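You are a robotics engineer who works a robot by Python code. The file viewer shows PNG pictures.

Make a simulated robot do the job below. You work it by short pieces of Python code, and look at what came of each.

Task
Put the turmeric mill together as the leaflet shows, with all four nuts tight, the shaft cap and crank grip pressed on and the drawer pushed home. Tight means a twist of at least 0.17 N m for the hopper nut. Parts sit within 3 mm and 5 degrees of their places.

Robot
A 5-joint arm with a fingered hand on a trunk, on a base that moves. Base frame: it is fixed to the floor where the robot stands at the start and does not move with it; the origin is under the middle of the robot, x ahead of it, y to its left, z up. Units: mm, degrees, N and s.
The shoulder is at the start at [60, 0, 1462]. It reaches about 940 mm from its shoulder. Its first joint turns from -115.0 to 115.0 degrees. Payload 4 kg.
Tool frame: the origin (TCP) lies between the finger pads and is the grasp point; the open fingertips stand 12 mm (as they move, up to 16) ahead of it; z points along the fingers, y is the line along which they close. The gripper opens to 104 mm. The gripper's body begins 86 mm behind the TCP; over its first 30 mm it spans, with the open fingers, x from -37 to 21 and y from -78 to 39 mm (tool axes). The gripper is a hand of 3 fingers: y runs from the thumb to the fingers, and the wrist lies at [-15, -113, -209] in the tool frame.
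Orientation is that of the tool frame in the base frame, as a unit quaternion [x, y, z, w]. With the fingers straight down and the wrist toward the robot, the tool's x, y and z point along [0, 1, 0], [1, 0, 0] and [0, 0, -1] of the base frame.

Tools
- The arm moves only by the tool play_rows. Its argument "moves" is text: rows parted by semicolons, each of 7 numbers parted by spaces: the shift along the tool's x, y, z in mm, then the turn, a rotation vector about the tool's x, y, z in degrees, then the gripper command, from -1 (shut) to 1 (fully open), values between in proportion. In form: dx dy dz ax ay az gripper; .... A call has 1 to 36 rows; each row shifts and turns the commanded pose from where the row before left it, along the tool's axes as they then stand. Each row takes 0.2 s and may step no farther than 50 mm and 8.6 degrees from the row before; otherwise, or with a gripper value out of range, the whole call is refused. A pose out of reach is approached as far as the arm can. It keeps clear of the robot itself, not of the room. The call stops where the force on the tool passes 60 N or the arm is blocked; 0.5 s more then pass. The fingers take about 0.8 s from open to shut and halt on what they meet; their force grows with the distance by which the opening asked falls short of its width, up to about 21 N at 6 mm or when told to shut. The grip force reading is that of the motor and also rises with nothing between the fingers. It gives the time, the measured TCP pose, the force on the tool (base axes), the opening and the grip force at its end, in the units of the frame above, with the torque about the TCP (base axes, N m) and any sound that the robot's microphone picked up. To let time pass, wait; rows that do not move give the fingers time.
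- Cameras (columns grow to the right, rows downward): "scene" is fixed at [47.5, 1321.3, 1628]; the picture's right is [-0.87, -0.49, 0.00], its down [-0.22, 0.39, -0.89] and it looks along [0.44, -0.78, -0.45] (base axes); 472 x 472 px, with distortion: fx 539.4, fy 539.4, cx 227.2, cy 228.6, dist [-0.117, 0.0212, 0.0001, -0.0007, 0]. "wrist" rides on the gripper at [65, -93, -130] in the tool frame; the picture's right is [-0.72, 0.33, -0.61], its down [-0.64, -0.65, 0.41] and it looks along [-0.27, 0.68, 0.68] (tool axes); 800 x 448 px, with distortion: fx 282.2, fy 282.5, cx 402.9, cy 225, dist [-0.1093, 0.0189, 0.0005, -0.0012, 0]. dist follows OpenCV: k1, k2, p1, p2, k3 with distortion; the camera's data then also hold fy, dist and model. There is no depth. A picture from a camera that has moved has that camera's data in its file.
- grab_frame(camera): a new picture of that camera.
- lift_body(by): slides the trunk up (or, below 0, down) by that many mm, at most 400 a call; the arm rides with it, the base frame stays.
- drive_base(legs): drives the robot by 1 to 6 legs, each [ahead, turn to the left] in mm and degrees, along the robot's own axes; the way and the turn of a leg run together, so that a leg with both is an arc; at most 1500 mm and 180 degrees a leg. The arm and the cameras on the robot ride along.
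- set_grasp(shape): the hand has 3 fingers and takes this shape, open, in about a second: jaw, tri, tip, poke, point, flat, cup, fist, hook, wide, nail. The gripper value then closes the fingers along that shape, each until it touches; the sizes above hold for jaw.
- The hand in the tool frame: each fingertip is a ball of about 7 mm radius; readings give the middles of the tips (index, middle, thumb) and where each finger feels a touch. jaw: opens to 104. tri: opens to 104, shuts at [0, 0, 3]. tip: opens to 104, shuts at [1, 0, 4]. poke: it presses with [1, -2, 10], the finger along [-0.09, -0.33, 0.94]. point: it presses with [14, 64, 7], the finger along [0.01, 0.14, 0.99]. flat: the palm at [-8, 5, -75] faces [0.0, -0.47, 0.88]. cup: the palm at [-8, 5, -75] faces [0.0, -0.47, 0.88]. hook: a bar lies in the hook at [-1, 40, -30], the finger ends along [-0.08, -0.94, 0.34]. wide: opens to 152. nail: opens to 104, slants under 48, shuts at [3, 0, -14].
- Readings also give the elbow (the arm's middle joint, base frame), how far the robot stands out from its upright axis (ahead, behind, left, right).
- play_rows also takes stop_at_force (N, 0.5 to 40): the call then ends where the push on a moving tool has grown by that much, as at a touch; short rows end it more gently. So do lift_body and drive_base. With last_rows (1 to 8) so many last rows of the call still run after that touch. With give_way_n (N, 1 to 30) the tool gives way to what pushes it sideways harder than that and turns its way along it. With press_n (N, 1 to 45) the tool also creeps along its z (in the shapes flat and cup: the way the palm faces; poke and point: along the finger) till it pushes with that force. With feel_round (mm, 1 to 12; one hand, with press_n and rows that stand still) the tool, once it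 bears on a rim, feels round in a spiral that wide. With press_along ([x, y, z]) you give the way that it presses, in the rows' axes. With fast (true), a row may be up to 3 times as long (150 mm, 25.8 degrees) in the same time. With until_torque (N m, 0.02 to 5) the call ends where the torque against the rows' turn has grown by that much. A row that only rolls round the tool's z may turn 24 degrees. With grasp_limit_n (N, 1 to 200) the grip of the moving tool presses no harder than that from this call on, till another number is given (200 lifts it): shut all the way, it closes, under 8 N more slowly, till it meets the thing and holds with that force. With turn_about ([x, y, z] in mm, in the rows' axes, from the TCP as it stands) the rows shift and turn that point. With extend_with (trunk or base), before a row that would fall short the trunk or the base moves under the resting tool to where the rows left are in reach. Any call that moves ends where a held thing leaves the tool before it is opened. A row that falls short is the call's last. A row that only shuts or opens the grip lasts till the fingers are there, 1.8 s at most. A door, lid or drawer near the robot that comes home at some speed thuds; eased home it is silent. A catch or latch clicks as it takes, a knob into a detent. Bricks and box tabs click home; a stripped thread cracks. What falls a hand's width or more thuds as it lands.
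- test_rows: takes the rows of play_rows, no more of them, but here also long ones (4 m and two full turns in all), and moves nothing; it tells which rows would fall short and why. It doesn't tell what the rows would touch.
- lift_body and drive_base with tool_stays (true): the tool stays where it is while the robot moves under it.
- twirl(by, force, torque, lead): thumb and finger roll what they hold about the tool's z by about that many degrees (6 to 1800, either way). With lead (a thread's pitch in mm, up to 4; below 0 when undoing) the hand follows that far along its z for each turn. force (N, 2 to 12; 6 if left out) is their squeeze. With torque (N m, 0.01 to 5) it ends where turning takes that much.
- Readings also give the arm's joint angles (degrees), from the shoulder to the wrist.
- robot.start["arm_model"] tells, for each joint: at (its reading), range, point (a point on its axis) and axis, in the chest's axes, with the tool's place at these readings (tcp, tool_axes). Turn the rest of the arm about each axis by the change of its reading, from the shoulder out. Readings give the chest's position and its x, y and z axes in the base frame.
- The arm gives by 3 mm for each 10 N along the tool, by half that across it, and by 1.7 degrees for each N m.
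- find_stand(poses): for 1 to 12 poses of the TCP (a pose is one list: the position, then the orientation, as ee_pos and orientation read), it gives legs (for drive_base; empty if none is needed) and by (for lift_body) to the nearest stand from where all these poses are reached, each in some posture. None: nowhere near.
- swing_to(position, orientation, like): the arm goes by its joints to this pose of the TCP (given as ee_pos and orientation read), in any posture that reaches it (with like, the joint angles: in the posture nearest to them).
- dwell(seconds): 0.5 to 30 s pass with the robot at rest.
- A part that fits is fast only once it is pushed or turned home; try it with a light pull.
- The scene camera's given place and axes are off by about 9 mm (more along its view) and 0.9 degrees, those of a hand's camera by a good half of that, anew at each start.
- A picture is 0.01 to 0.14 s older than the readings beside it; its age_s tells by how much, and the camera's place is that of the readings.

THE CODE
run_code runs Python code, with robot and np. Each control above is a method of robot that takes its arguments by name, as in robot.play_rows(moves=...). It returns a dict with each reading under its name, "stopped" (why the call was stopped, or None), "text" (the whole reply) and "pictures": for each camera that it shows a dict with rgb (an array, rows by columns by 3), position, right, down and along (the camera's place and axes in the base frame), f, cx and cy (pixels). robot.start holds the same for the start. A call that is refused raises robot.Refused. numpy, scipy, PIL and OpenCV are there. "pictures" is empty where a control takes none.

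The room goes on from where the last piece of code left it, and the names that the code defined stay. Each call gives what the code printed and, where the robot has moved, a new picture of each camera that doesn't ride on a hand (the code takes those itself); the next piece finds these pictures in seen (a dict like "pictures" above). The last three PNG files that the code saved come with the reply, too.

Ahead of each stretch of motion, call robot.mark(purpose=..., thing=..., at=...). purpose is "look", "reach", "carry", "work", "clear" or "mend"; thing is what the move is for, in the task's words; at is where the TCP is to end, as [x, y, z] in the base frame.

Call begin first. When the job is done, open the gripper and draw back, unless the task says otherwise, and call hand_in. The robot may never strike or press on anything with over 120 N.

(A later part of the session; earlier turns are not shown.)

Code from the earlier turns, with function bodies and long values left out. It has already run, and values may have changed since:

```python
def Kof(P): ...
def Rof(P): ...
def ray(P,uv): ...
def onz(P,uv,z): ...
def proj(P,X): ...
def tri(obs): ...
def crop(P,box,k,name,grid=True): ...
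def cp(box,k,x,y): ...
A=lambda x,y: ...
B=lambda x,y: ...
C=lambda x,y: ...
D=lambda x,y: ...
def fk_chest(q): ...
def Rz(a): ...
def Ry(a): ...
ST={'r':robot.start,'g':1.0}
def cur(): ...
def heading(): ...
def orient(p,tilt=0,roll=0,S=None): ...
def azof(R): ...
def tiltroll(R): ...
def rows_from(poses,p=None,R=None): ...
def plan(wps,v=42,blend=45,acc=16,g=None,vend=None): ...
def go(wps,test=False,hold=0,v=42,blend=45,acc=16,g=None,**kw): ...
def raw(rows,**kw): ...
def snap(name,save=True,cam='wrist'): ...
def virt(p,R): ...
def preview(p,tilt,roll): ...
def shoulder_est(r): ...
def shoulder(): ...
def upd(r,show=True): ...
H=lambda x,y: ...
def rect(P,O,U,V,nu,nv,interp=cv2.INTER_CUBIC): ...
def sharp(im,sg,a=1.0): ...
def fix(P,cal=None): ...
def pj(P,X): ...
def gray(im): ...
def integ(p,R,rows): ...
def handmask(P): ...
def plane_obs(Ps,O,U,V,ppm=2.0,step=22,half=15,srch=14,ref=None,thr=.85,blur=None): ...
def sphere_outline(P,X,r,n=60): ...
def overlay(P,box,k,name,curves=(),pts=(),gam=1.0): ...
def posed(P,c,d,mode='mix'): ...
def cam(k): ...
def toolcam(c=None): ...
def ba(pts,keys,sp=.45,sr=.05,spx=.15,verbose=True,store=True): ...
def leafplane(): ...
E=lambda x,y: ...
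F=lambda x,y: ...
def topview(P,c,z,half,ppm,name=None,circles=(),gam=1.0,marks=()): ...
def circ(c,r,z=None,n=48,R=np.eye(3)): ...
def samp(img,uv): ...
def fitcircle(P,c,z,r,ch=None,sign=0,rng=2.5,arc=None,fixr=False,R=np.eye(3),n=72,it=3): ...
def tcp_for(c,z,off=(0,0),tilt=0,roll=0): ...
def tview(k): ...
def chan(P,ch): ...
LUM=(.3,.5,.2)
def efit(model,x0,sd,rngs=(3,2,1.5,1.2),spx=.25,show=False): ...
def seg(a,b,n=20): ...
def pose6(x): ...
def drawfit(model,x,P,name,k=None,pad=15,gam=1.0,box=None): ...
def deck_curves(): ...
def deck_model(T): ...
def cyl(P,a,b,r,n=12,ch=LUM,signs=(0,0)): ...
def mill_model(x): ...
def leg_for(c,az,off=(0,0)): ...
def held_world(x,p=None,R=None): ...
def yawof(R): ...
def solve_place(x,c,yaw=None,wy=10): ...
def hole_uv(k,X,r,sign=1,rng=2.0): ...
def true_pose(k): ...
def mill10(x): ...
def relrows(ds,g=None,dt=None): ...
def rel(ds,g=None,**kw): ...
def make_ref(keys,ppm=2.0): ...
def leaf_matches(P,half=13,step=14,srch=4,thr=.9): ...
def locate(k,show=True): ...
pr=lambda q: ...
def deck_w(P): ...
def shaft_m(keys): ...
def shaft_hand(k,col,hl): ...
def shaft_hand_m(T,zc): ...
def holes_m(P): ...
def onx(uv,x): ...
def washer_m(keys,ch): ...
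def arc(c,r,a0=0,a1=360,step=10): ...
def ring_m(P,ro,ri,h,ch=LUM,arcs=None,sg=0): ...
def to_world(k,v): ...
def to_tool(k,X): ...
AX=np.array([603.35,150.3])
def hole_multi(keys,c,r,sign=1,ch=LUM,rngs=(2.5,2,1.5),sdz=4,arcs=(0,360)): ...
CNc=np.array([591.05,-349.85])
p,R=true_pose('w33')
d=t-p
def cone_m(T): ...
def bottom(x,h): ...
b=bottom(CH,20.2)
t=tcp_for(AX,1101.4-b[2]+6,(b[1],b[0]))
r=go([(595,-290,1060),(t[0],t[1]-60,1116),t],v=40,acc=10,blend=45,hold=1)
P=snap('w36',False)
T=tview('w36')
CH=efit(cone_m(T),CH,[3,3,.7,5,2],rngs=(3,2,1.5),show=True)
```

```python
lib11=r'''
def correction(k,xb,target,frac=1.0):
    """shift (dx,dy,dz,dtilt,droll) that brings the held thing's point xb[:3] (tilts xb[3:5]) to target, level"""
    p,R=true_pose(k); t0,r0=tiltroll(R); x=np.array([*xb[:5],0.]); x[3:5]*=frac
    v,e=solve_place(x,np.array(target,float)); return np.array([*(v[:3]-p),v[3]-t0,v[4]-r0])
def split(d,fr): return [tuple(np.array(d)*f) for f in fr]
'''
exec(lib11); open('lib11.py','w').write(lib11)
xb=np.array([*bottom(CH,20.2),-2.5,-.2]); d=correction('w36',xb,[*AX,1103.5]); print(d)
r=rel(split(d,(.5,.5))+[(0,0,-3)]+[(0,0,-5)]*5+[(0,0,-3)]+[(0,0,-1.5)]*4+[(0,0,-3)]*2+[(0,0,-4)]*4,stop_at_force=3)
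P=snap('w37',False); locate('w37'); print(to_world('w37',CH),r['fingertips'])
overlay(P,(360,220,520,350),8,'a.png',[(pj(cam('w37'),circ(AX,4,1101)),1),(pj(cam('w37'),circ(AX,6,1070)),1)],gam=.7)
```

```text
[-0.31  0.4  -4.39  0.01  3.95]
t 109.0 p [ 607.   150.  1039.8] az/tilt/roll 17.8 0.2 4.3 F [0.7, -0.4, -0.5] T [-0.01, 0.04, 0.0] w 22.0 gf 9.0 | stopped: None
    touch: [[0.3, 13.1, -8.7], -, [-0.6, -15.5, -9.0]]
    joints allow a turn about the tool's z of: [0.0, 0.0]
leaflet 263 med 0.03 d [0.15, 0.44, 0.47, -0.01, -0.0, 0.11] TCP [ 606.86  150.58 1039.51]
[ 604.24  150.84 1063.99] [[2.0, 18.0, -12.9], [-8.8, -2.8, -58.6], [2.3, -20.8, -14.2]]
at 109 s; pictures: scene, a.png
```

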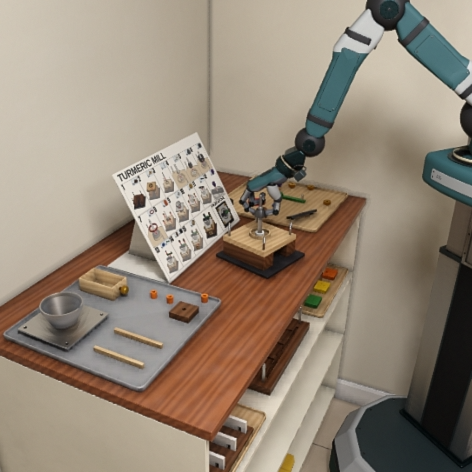

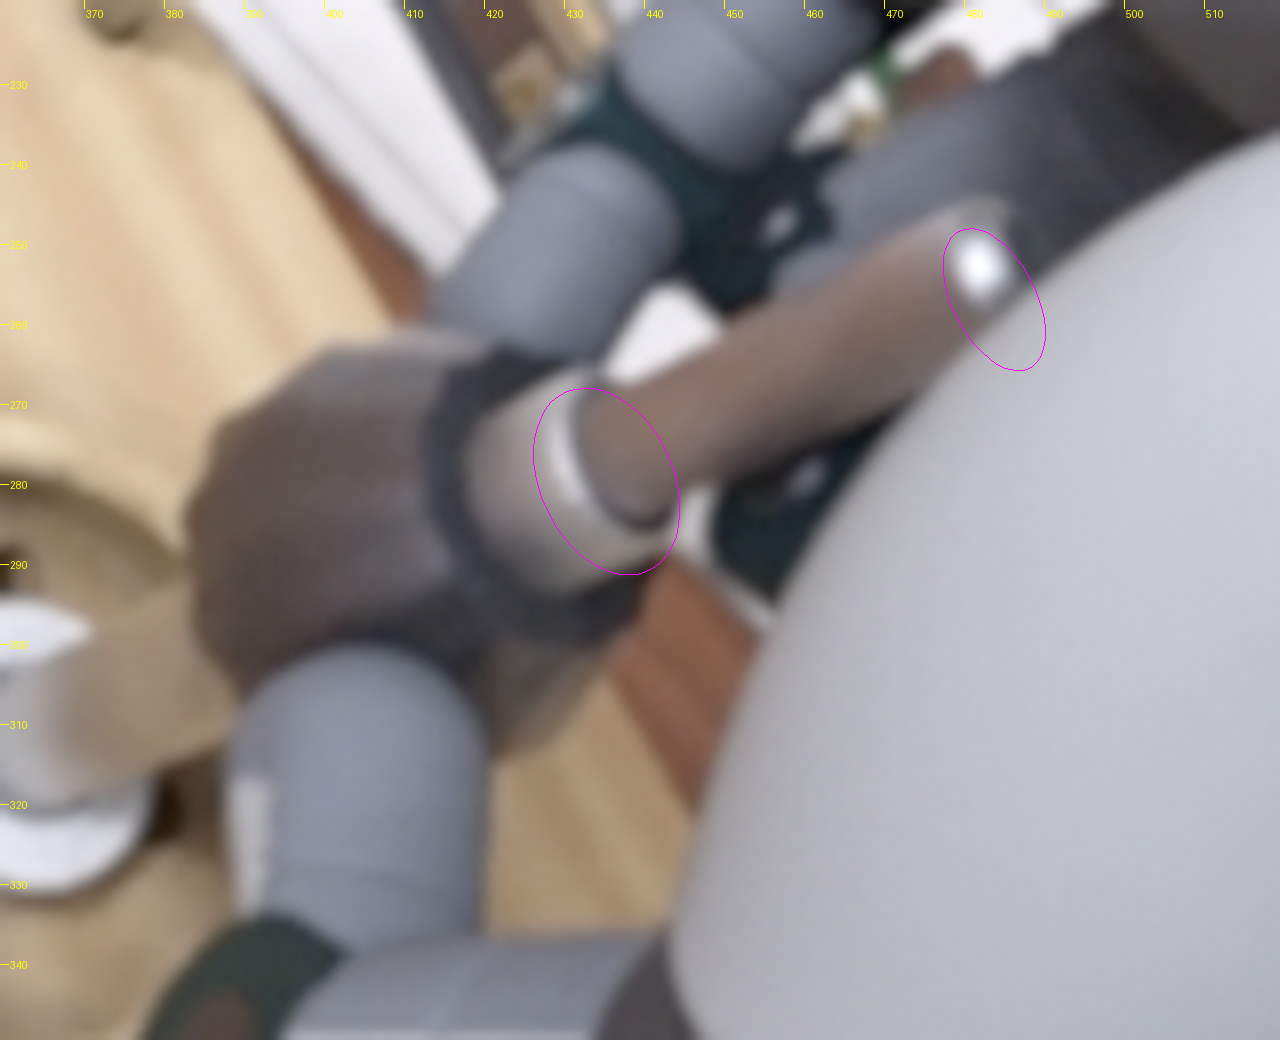

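```python
r=rel([(-.5,-.3,-3),(-.3,-.2,-3),(0,0,-2)],stop_at_force=3)
robot.mark(purpose='clear',thing='cone burr',at=[606,150,1122])
r=rel([(0,0,0,0,0,-.3),(0,0,0,0,0,-.28),(0,0,4),(0,0,14),(0,0,26),(0,0,26),(0,0,15),(0,0,5)])
P=snap('w38'); locate('w38')
Pw=cam('w38'); overlay(P,(270,270,400,370),9,'a.png',[(pj(Pw,circ(AX,4,1101)),1),(pj(Pw,circ(AX,15,993.2)),0),(pj(Pw,circ(AX,10,1013.4)),0)])
```

```text
t 109.9 p [ 606.5  149.6 1031.5] az/tilt/roll 17.9 0.2 4.3 F [0.0, -0.6, -0.2] T [0.03, -0.01, 0.01] w 22.0 gf 9.2 | stopped: None
    touch: [[0.4, 13.2, -8.5], [-2.7, 0.6, -37.8], [-1.3, -14.5, -7.5]]
    joints allow a turn about the tool's z of: [0.0, 0.0]
t 112.6 p [ 606.8  149.2 1122.4] az/tilt/roll 17.7 0.1 3.9 F [-1.1, -0.8, 0.3] T [0.05, 0.02, -0.02] w 37.6 gf 0.0 | stopped: None
    joints allow a turn about the tool's z of: [0.0, 0.0]
leaflet 308 med 0.04 d [-0.81, -0.63, 0.16, 0.09, 0.02, -0.01] TCP [ 605.86  149.6  1122.72]
at 113 s; pictures: scene, w38.png, a.png
```

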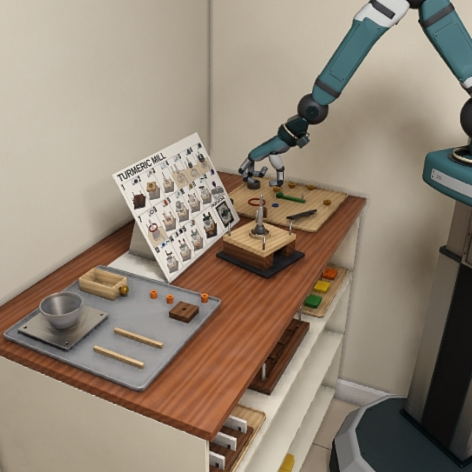

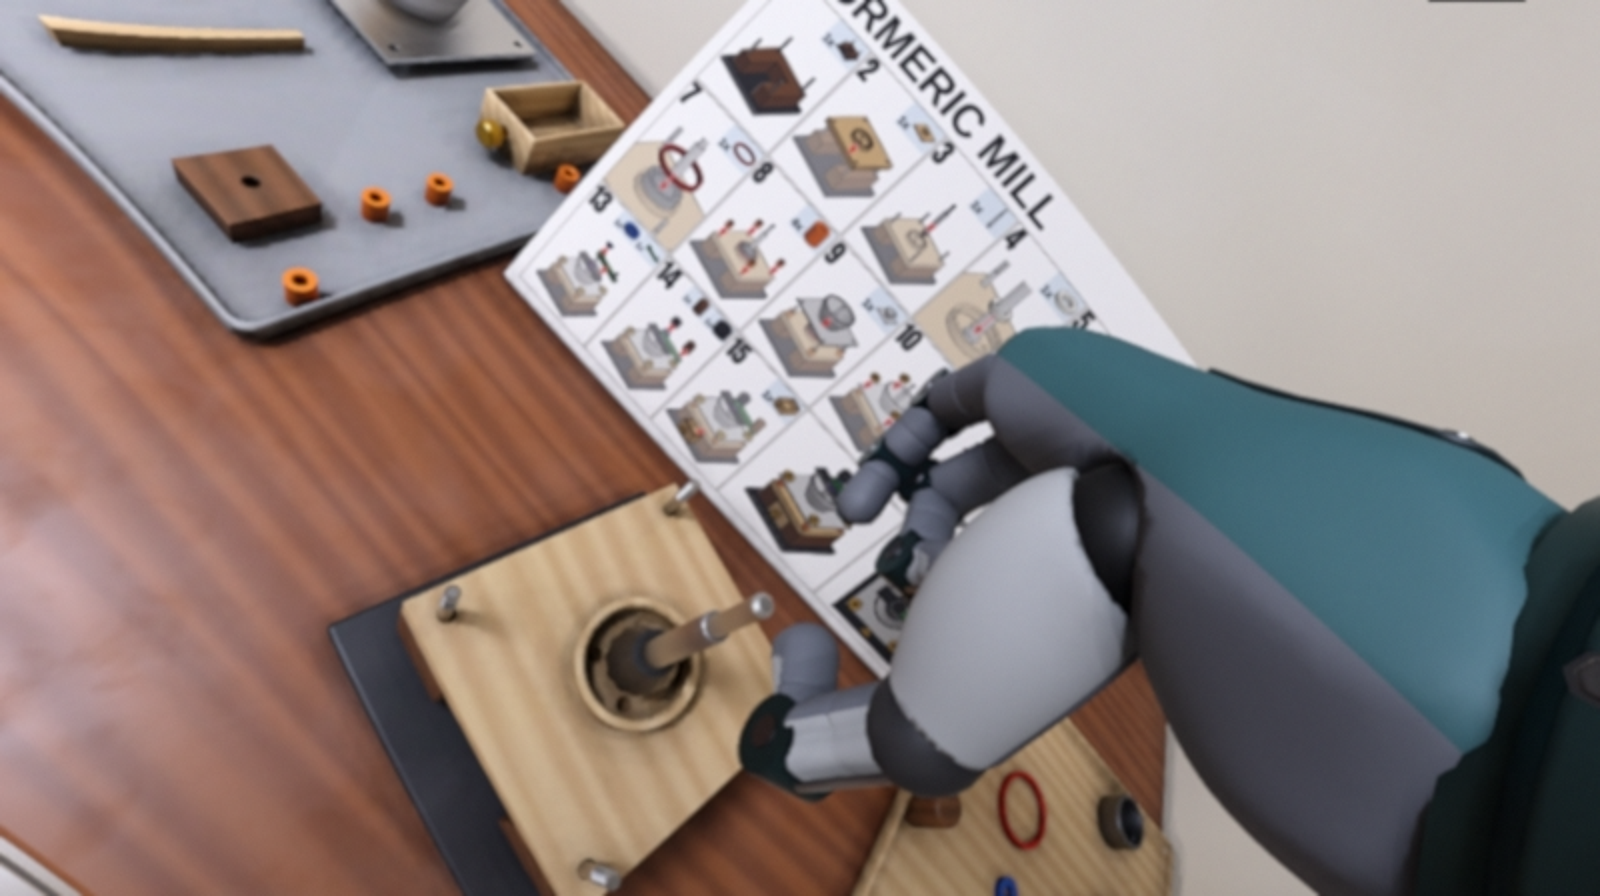

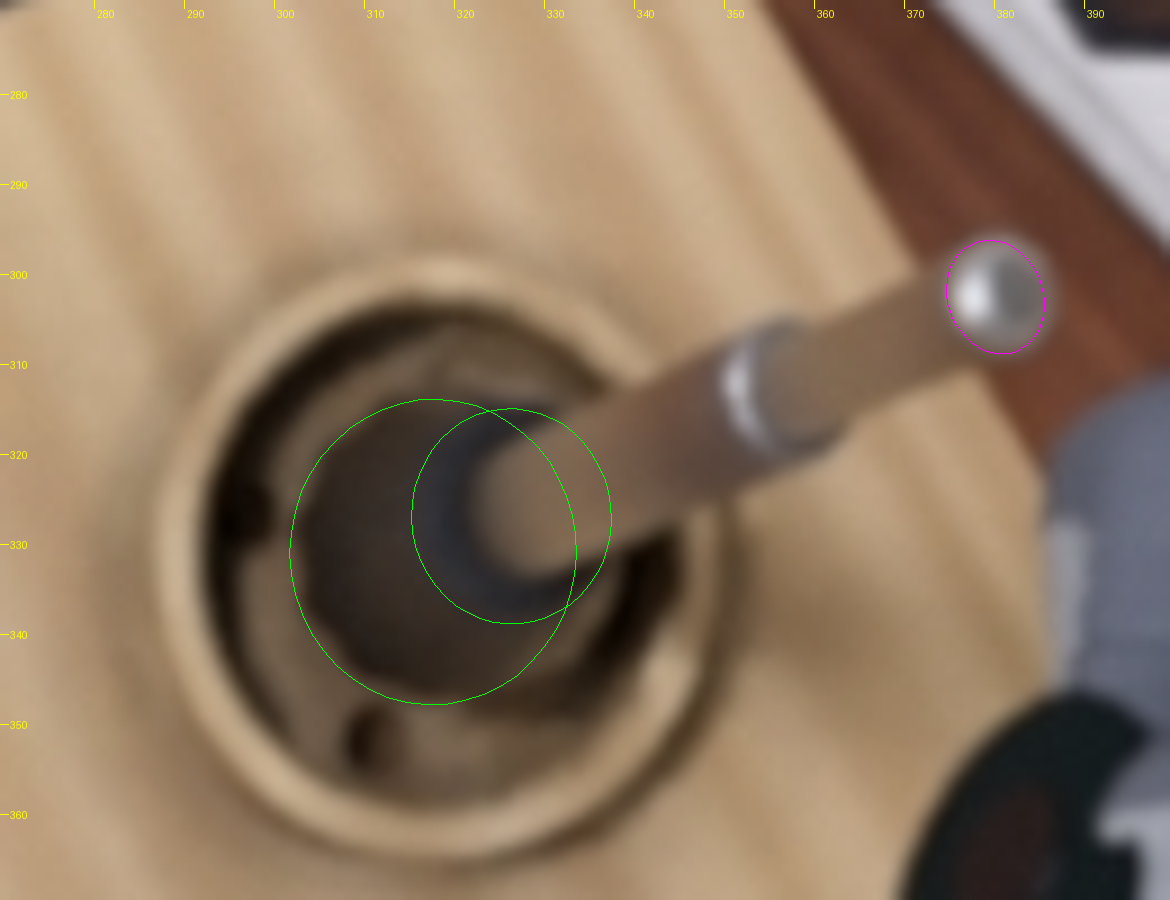

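```python
t=tcp_for((841,-288),985,(-2,0))
robot.mark(purpose='reach',thing='ring burr',at=[t[0],t[1],945])
r=upd(robot.set_grasp(shape='jaw')); ST['g']=1
wp=[(625,70,1122,0,0,.8),(t[0]-25,t[1]+25,1025,0,0,.22),(t[0],t[1],985,0,0,.2)]
go(wp+[(t[0],t[1],943)],test=True)
r=go(wp,v=46,blend=50); print(r['fingertips'],r['joint angles'])
P=snap('w39'); crop(P,(320,240,440,350),9,'a.png')
```

```text
t 113.5 p [ 606.9  149.3 1122.3] az/tilt/roll 17.7 0.1 3.9 F [0.1, 0.4, 0.2] T [0.03, 0.01, 0.0] w 97.3 gf 0.0 | stopped: None
17 rows: every row is in reach
fingertips at the last pose, as now bent (base frame): [[894.0, -299.0, 938.0], [889.0, -315.0, 938.0], [787.0, -263.0, 940.0]]
t 117.0 p [ 840.7 -284.4  983.7] az/tilt/roll -20.8 -0.2 -0.0 F [0.9, 1.3, 0.6] T [-0.02, 0.05, 0.01] w 63.7 gf 0.1 | stopped: None
    joints allow a turn about the tool's z of: [0.0, 0.0]
[[5.4, 39.1, 4.5], [-10.5, 38.0, 3.8], [0.5, -39.0, 4.1]] [78.6, 80.6, 0.0, 43.6, 0.0, 19.0, -0.1]
at 117 s; pictures: scene, w39.png, a.png
```

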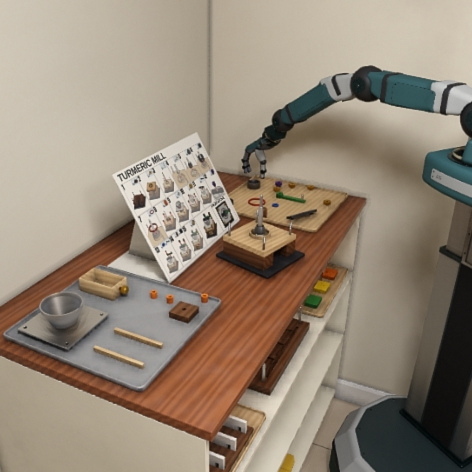

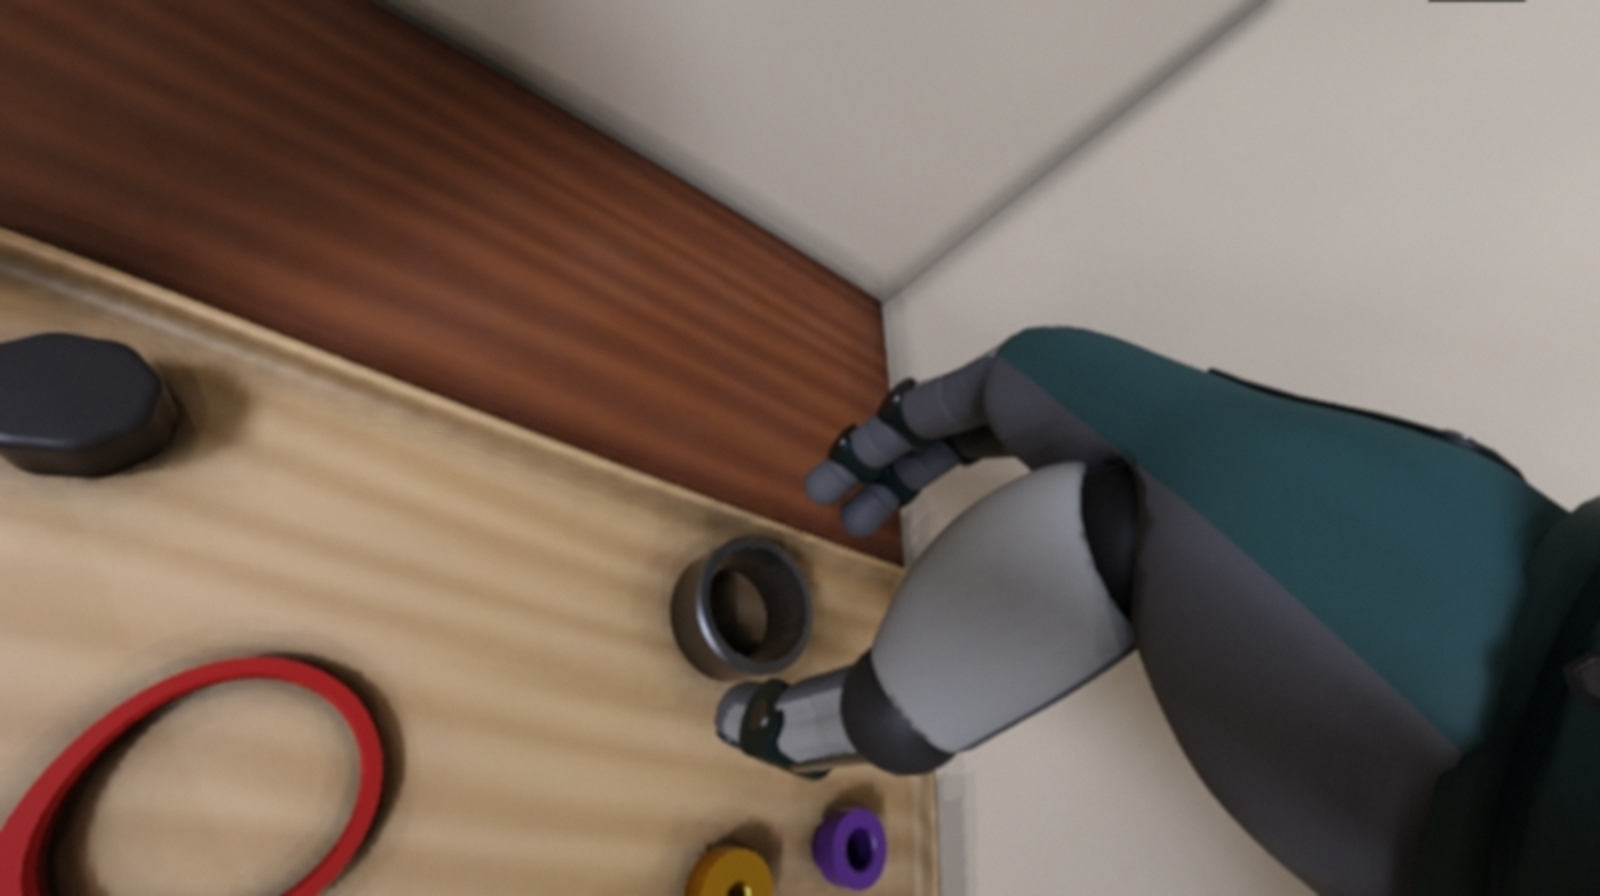

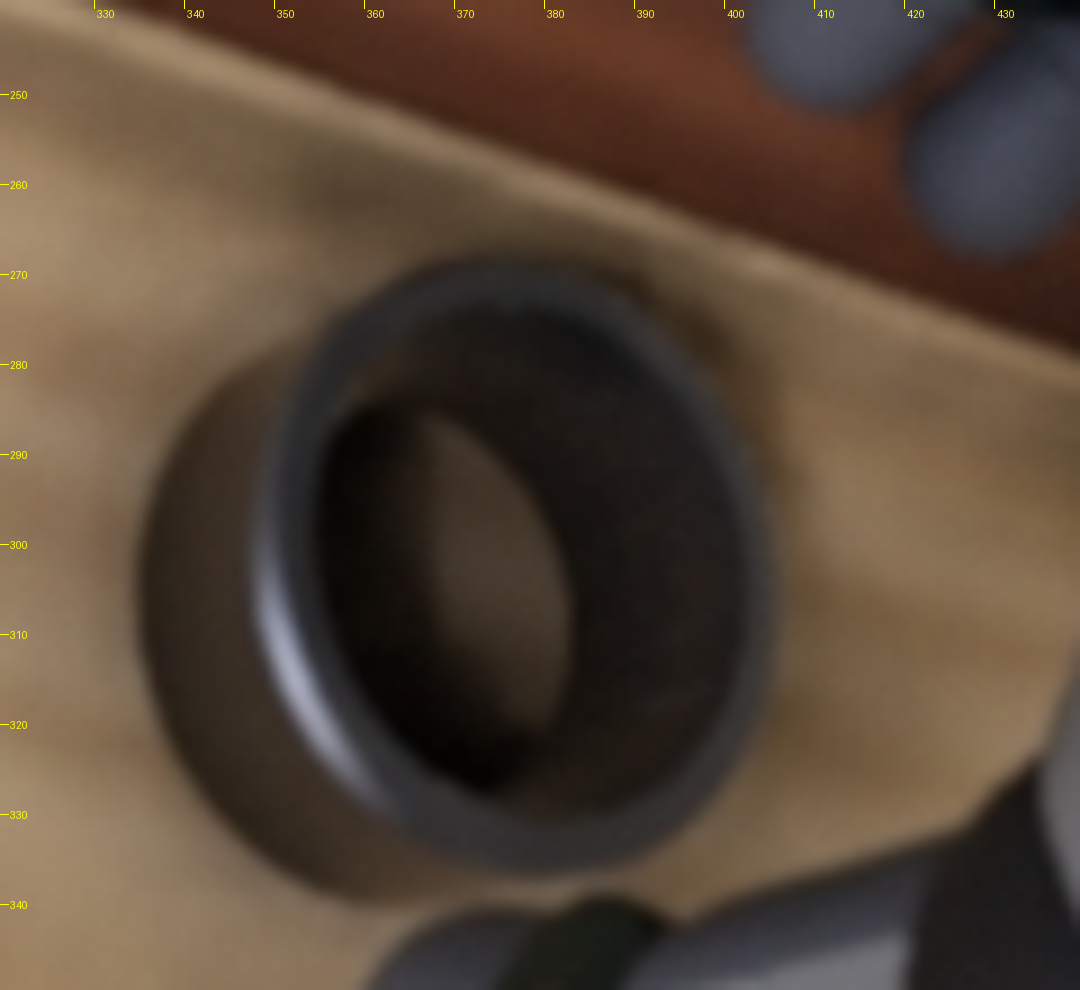

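```python
P=cam('w39')
def rb_m(x):
    c=np.array([x[0],x[1],926.3]); t=c+[0,0,x[2]]; a=-20
    return [(P,arc(c,x[3],a+70,a+215,6),1,LUM),(P,arc(t,x[3],a-130,a+30,6),1,(1,0,-.6)),(P,arc(t,x[4],0,360,8),1,(0,0,1)),(P,arc(c,x[5],a-100,a-10,8),-1,LUM)]
RB=efit(rb_m,[841,-288,21,23.5,19.5,16.5],[3,3,3,1,1,1.5],rngs=(4,3,2,1.5),show=True); drawfit(rb_m,RB,P,'a.png',gam=.6)
print(to_tool('w39',[RB[0],RB[1],940]))
gs=efit(lambda x:[(cam(k),arc(x[:3],x[3],a-60,a+60),0,(1,-1,0)) for k,a in [('w39',150+180),('w21',10),('w25',0)]]+[(cam('w21'),arc(x[:3],x[4],120,260),0,(1,-1,0)),(cam('w33'),arc(np.array(x[:3])-[0,0,x[5]],x[3],180,270),0,(1,-1,0))],[770.7,-171.1,930.5,29,24.5,4],[2,2,2,1,1,1.5],show=True)
```

```text
fit [844.81, -292.0, 17.95, 24.36, 21.52, 16.17] sd [0.09, 0.11, 0.21, 0.1, 0.06, 0.13] med 0.13 n 96/110
[  7.04  -5.87 -43.28]
fit [772.77, -171.75, 930.73, 28.37, 25.49, 5.1] sd [0.15, 0.09, 0.2, 0.12, 0.14, 0.26] med 0.18 n 55/64
at 117 s; pictures: a.png
```

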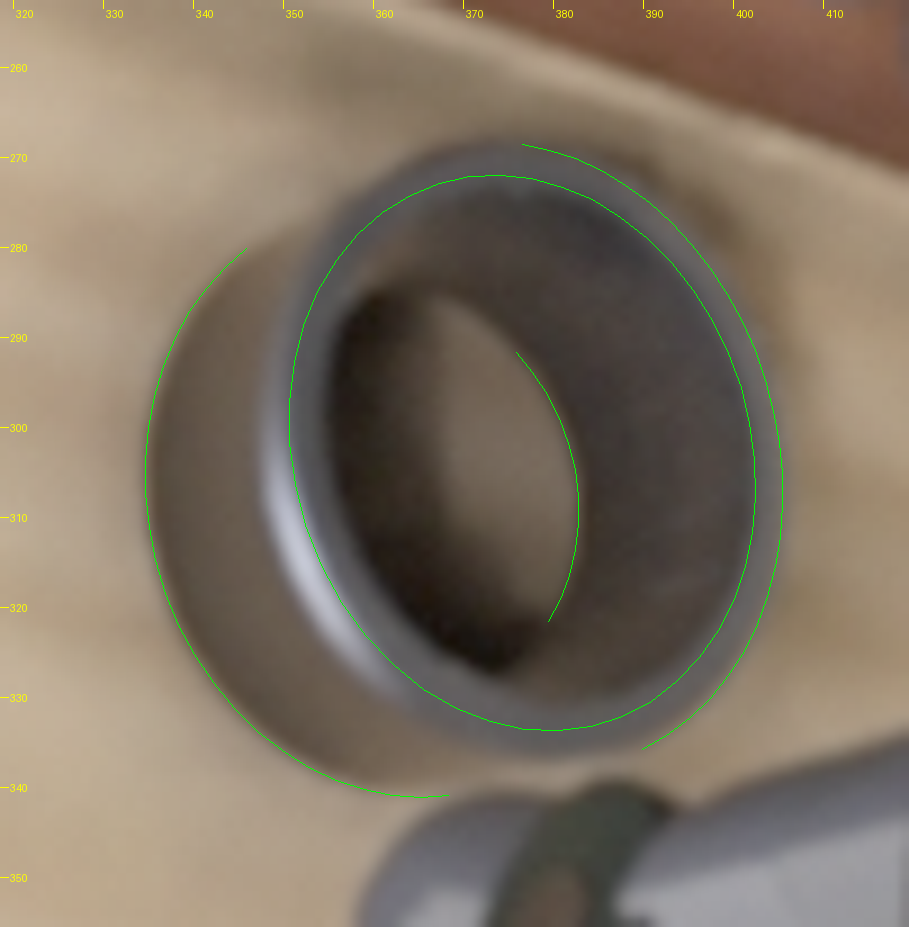

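```python
p,R=true_pose('w39'); t=tcp_for((844.7,-291.8),943.5,(-2.2,-.2)); d=t-p; print(d)
r=rel([(d[0]*.5,d[1]*.5,-5),(d[0]*.5,d[1]*.5,-10),(0,0,-11),(0,0,-8),(0,0,d[2]+34+2),(0,0,-2)])
r=raw([[0,0,0,0,0,0,-1]]*2,grasp_limit_n=12); print(r['fingertips'])
robot.mark(purpose='carry',thing='ring burr',at=[603,152,1028])
r=rel([(0,0,3),(0,0,8),(-1,0,10),(-2,1,10),(-2,1,8)]); print(r['fingertips'])
P=snap('w40',False); crop(P,(350,230,460,350),9,'a.png')
```

```text
[  5.24  -5.75 -39.81]
t 118.8 p [ 846.9 -291.4  944.2] az/tilt/roll -21.1 0.0 -0.0 F [-0.3, 0.3, 1.8] T [0.0, -0.04, -0.04] w 61.8 gf 0.1 | stopped: None
    touch: [-, [-7.2, 38.8, 9.4], -]
    joints allow a turn about the tool's z of: [0.0, 0.0]
t 120.7 p [ 847.9 -290.1  943.9] az/tilt/roll -21.1 0.2 0.0 F [3.9, -1.5, 1.9] T [-0.04, -0.09, -0.05] w 42.8 gf 12.2 | stopped: None
    mean force: [1.48, -0.82, 1.83]
    touch: [[2.7, 33.4, 11.2], [-9.9, 24.8, 4.0], [1.3, -21.1, 2.6]]
    joints allow a turn about the tool's z of: [0.0, 0.0]
[[5.9, 32.1, 3.9], [-10.6, 28.8, 4.3], [1.3, -26.0, 2.7]]
t 122.1 p [ 842.  -288.3  982.1] az/tilt/roll -21.0 -0.1 0.1 F [0.3, -0.5, -0.9] T [0.01, -0.03, 0.0] w 39.5 gf 11.8 | stopped: None
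    touch: [[4.9, 24.9, 3.6], [-9.4, 23.4, 5.2], [1.3, -22.2, 2.5]]
    joints allow a turn about the tool's z of: [0.0, 0.0]
[[5.9, 28.4, 3.9], [-11.6, 26.0, 3.9], [0.7, -25.2, 2.5]]
at 122 s; pictures: scene, a.png
```

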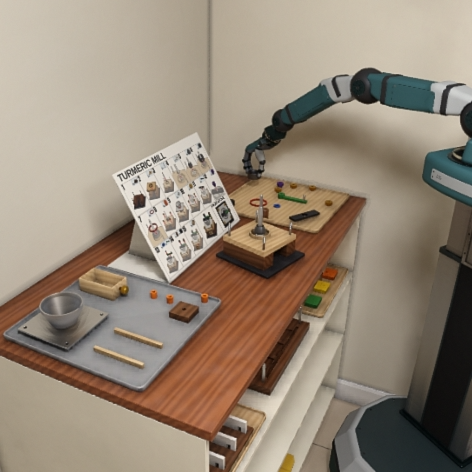

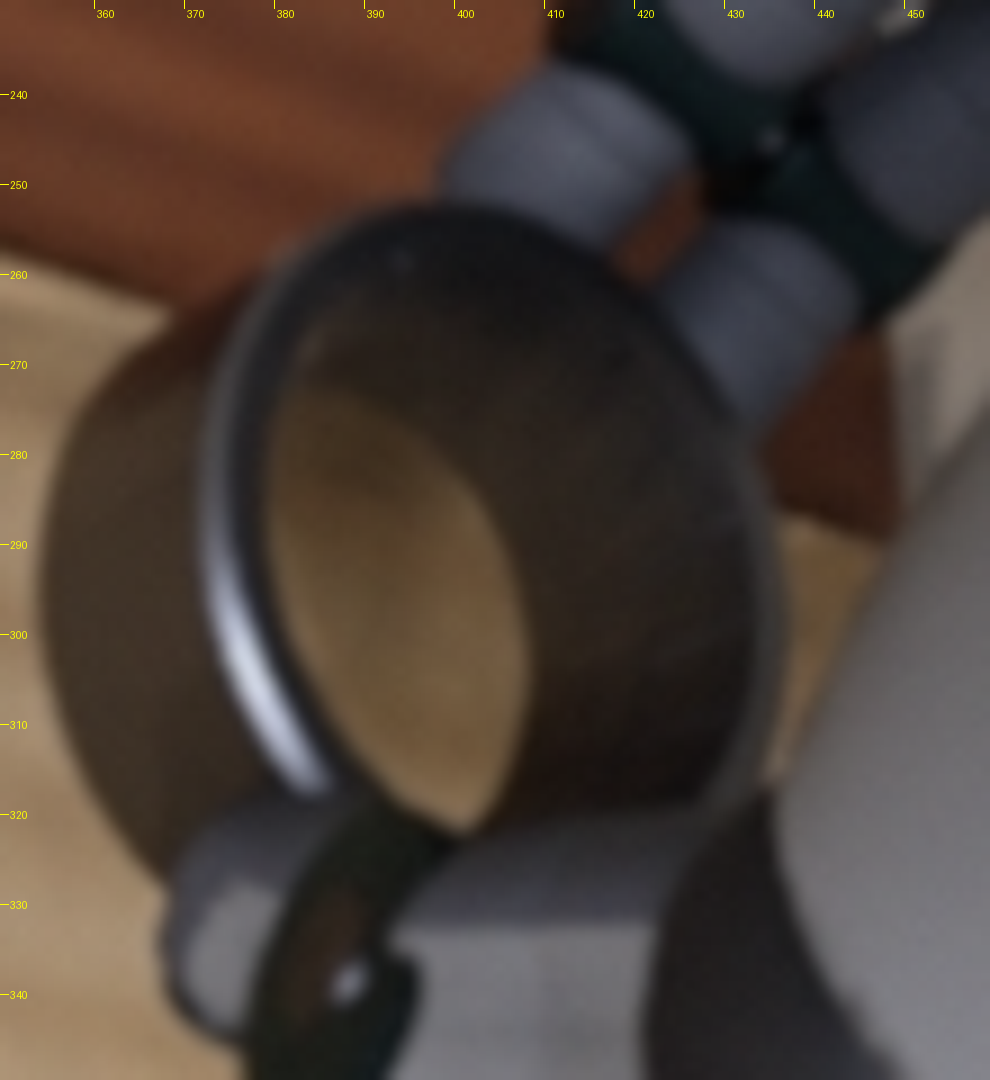

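```python
def rb_hand(T):
    def m(x):
        t,R=pose6([*x[:5],0]); f=lambda X:X@R.T+t
        return [(T,f(arc((0,0,0),24.2,70,160,5)),1,LUM),(T,f(arc((0,0,0),16.2,-90,30,6)),-1,LUM),(T,f(arc((0,0,x[5]),24,-5,50,5)),1,LUM),(T,f(arc((0,0,x[5]),24,-90,-55,5)),1,LUM),(T,f(arc((0,0,x[5]),20.2,70,160,6)),-1,LUM)]
    return m
T=tview('w40'); RH=efit(rb_hand(T),[1,-2,-17.5,0,0,19.5],[3,3,1.5,4,3,1],rngs=(4,3,2,1.5),show=True); drawfit(rb_hand(T),RH,T,'b.png',gam=.6)
t=tcp_for(AX,1050,(RH[1],RH[0]))
r=go([(790,-220,1090),(t[0]+15,t[1]-40,1140),(t[0],t[1],1135),(t[0],t[1],1060)],v=40,acc=10,blend=22,hold=1); print(r['fingertips'])
P=snap('w41'); locate('w41'); T=tview('w41'); RH=efit(rb_hand(T),RH,[3,3,1.5,4,3,.3],rngs=(3,2,1.5),show=True); print(to_world('w41',RH))
Pw=cam('w41');overlay(P,(310,230,470,370),7,'a.png',[pj(T,X) for _,X,_,_ in rb_hand(T)(RH)]+[(pj(Pw,circ(AX,4,1101)),1),(pj(Pw,circ(AX,15,993.2)),2),(pj(Pw,circ(AX,10,1013.4)),2),(pj(Pw,circ(AX,24.8,995.2)),1)],gam=.7)
```

```text
fit [0.36, -1.08, -16.72, 0.54, 1.3, 19.3] sd [0.39, 0.26, 0.61, 0.29, 0.28, 0.22] med 0.22 n 75/76
t 126.4 p [ 602.4  151.4 1061.8] az/tilt/roll 18.3 0.1 0.1 F [0.0, -0.3, -1.0] T [0.01, 0.01, -0.01] w 39.2 gf 12.2 | stopped: None
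    touch: [[5.7, 24.9, 2.9], [-8.7, 23.1, 4.8], [0.8, -20.9, 2.5]]
    joints allow a turn about the tool's z of: [0.0, 0.0]
[[5.9, 28.4, 3.9], [-11.6, 26.0, 3.9], [0.7, -25.2, 2.5]]
leaflet 264 med 0.04 d [0.25, -0.03, -0.21, 0.04, 0.08, 0.04] TCP [ 601.95  151.54 1060.39]
fit [1.6, -1.0, -17.57, 1.25, 0.79, 18.83] sd [0.42, 0.26, 0.58, 0.27, 0.3, 0.17] med 0.17 n 51/76
[ 603.75  151.15 1042.82]
at 126 s; pictures: scene, b.png, w41.png, a.png
```

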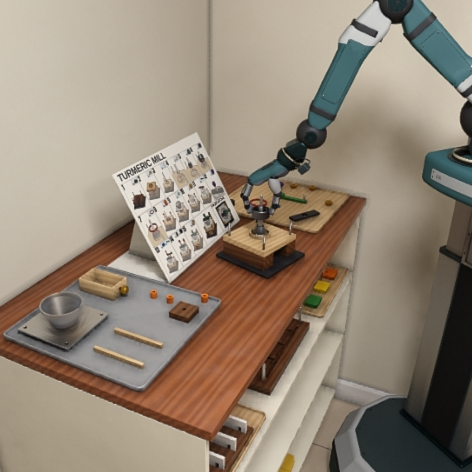

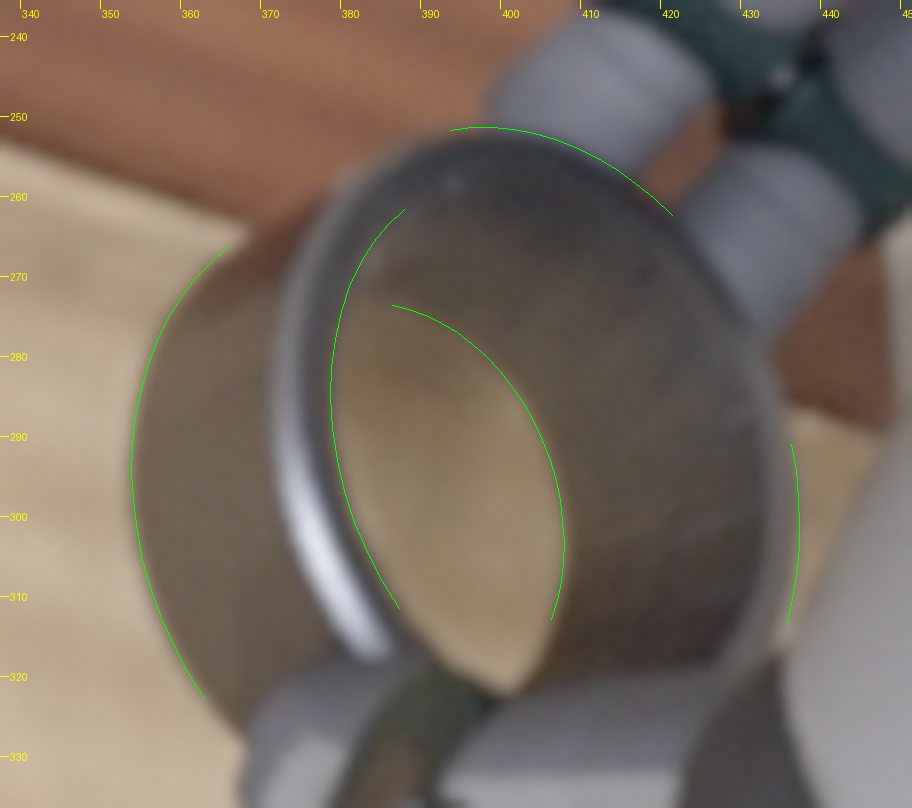

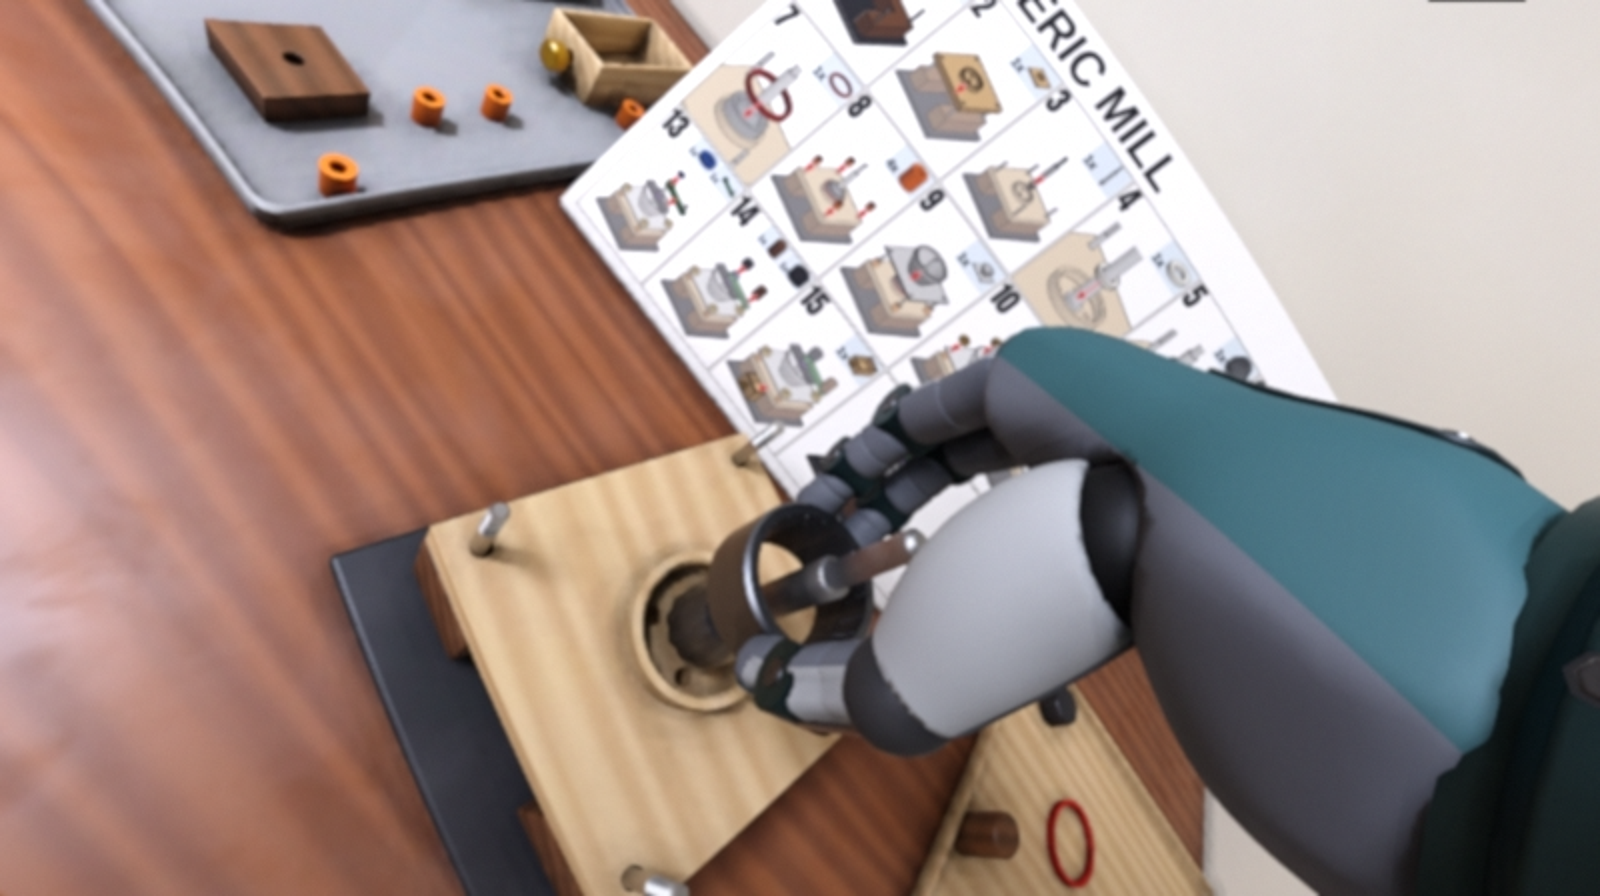

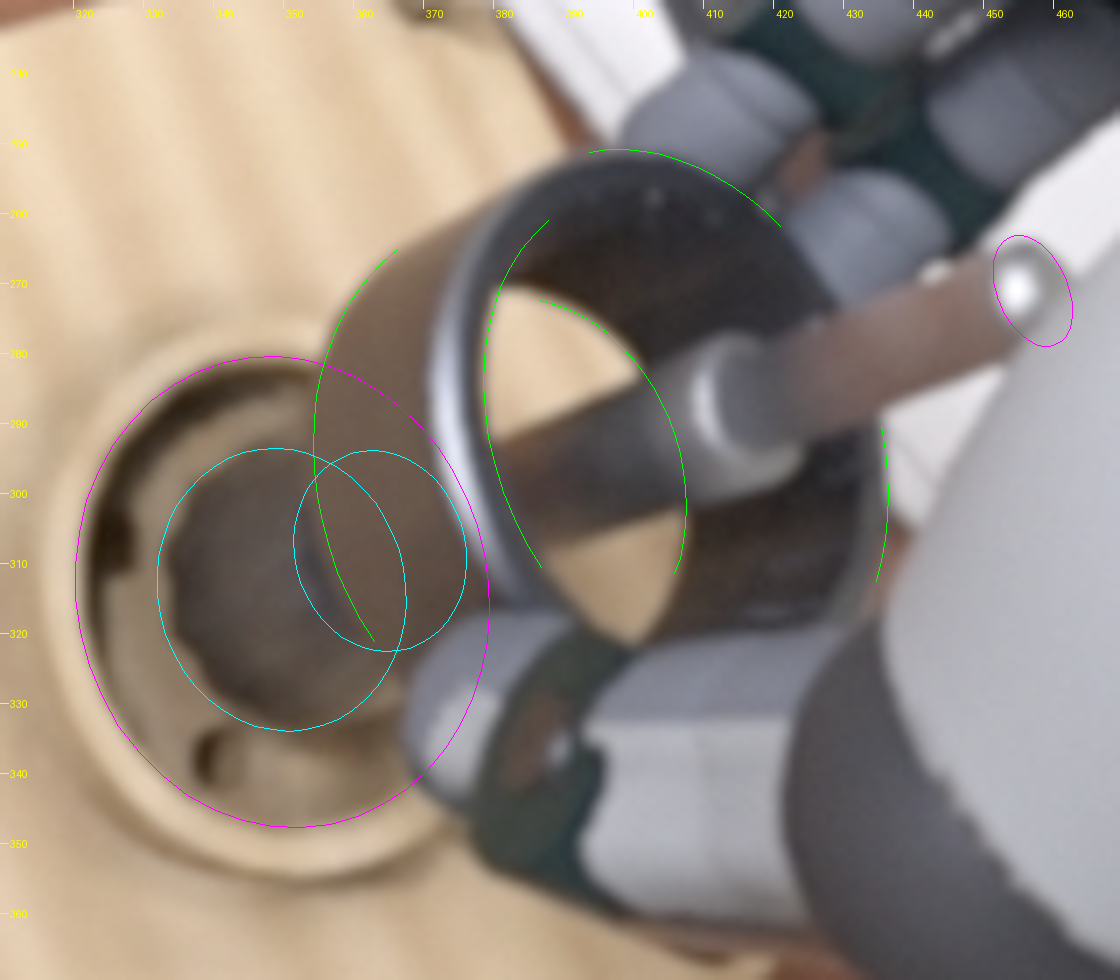

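```python
r=rel([(.25,-.45,-4),(.2,-.4,-8),(0,0,-8),(0,0,-5),(0,0,-3),(0,0,-2),(0,0,-2),(0,0,-1.5)],stop_at_force=2.5)
P=snap('w42',False); locate('w42'); T=tview('w42'); RH=efit(rb_hand(T),[1,-1,-17.3,1,1,19],[3,3,.3,3,3,.3],rngs=(3,2,1.5),show=True); print(to_world('w42',RH))
Pw=cam('w42'); f=fitcircle(Pw,AX,995.7,24.8,sign=1,arc=[(70,190)],fixr=True); print(f)
overlay(P,(320,220,520,370),6,'a.png',[pj(T,X) for _,X,_,_ in rb_hand(T)(RH)]+[(pj(Pw,circ(AX,4,1101)),1),(pj(Pw,circ(f,24.8,995.7)),1)],gam=.7)
```

```text
t 128.6 p [ 603.2  150.5 1027.5] az/tilt/roll 18.4 -0.1 0.2 F [0.3, -0.1, -1.9] T [-0.04, 0.01, 0.01] w 37.7 gf 11.9 | stopped: None
    touch: [[5.3, 25.0, 3.8], [-9.0, 23.1, 5.8], [1.6, -20.6, 2.5]]
    joints allow a turn about the tool's z of: [0.0, 0.0]
leaflet 250 med 0.03 d [-0.6, -0.36, 0.14, 0.03, -0.01, 0.03] TCP [ 602.29  150.19 1027.14]
fit [0.82, -0.25, -17.31, 0.95, -0.09, 18.88] sd [0.19, 0.13, 0.28, 0.36, 0.31, 0.12] med 0.16 n 50/76
[ 603.14  150.25 1009.83]
[603.34 149.87  24.8    0.14  24.  ]
at 129 s; pictures: scene, a.png
```

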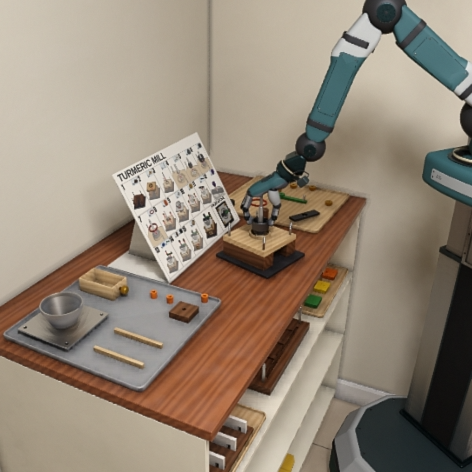

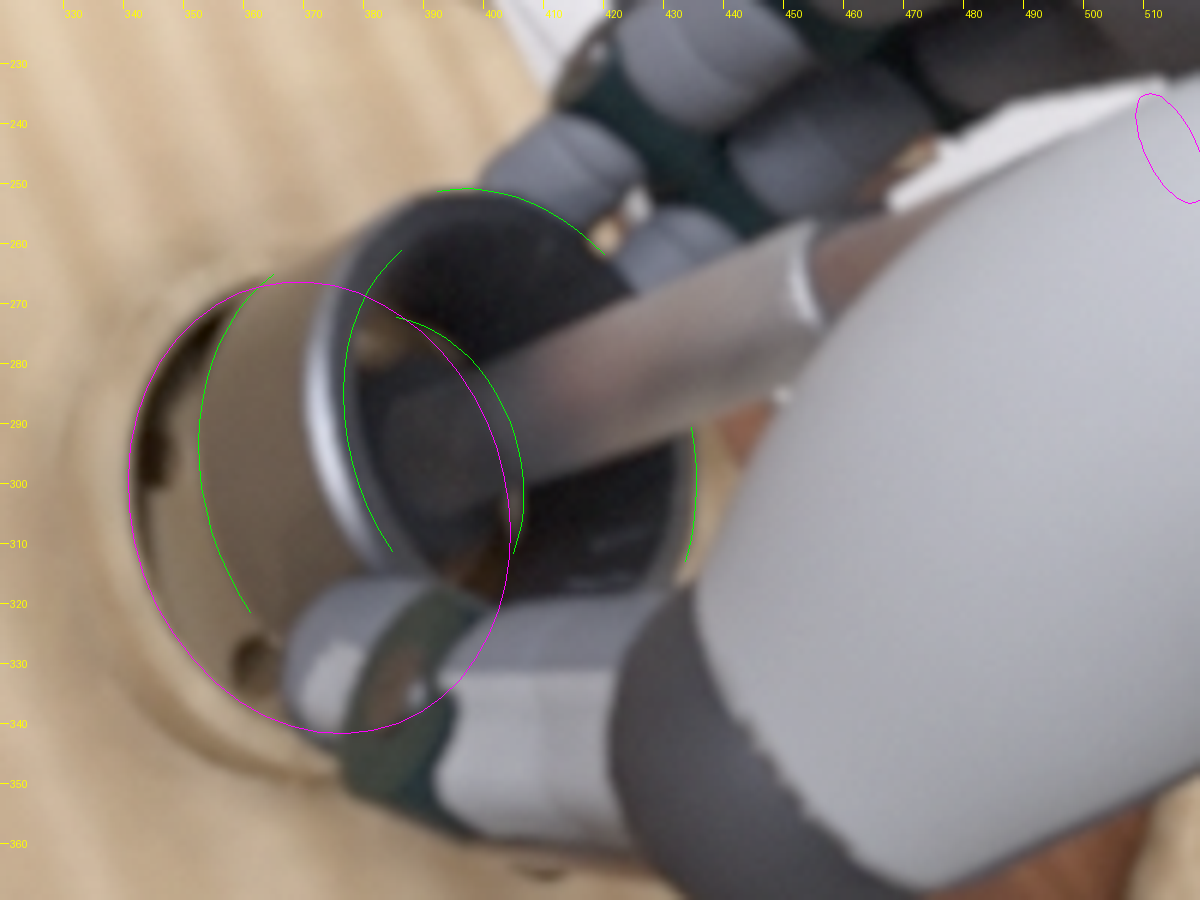

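```python
r=rel([(.2,-.3,-1.5)]+[(0,0,-1.5)]*10,stop_at_force=2)
P=snap('w43',False); locate('w43'); T=tview('w43'); RH=efit(rb_hand(T),RH,[3,3,.3,3,3,.3],rngs=(3,2,1.5),show=True); print(to_world('w43',RH))
Pw=cam('w43'); overlay(P,(320,220,520,370),6,'a.png',[(pj(Pw,circ(AX,4,1101)),1)],gam=.7)
```

```text
t 131.2 p [ 602.7  150.  1015.2] az/tilt/roll 18.4 -0.1 0.2 F [0.8, 0.4, -0.9] T [-0.02, 0.01, -0.02] w 37.2 gf 11.7 | stopped: stopped in row 10: the force on the tool changed by as much as was asked; the commanded pose now lies on the row's line, as far along as the tool got
    touch: [[5.6, 24.1, 3.6], [-9.4, 22.6, 6.3], [0.8, -22.0, 2.8]]
    joints allow a turn about the tool's z of: [0.0, 0.0]
    stopped in row 10: the force on the tool changed by as much as was asked; the commanded pose now lies on the row's line, as far along as the tool got
leaflet 248 med 0.03 d [-0.29, -0.84, -0.29, -0.01, 0.02, -0.02] TCP [ 602.22  149.92 1015.07]
fit [-0.01, 0.27, -17.11, -0.19, -2.99, 19.32] sd [0.24, 0.18, 0.28, 0.81, 0.7, 0.19] med 0.17 n 39/76
[602.1  150.22 997.97]
at 131 s; pictures: scene, a.png
```

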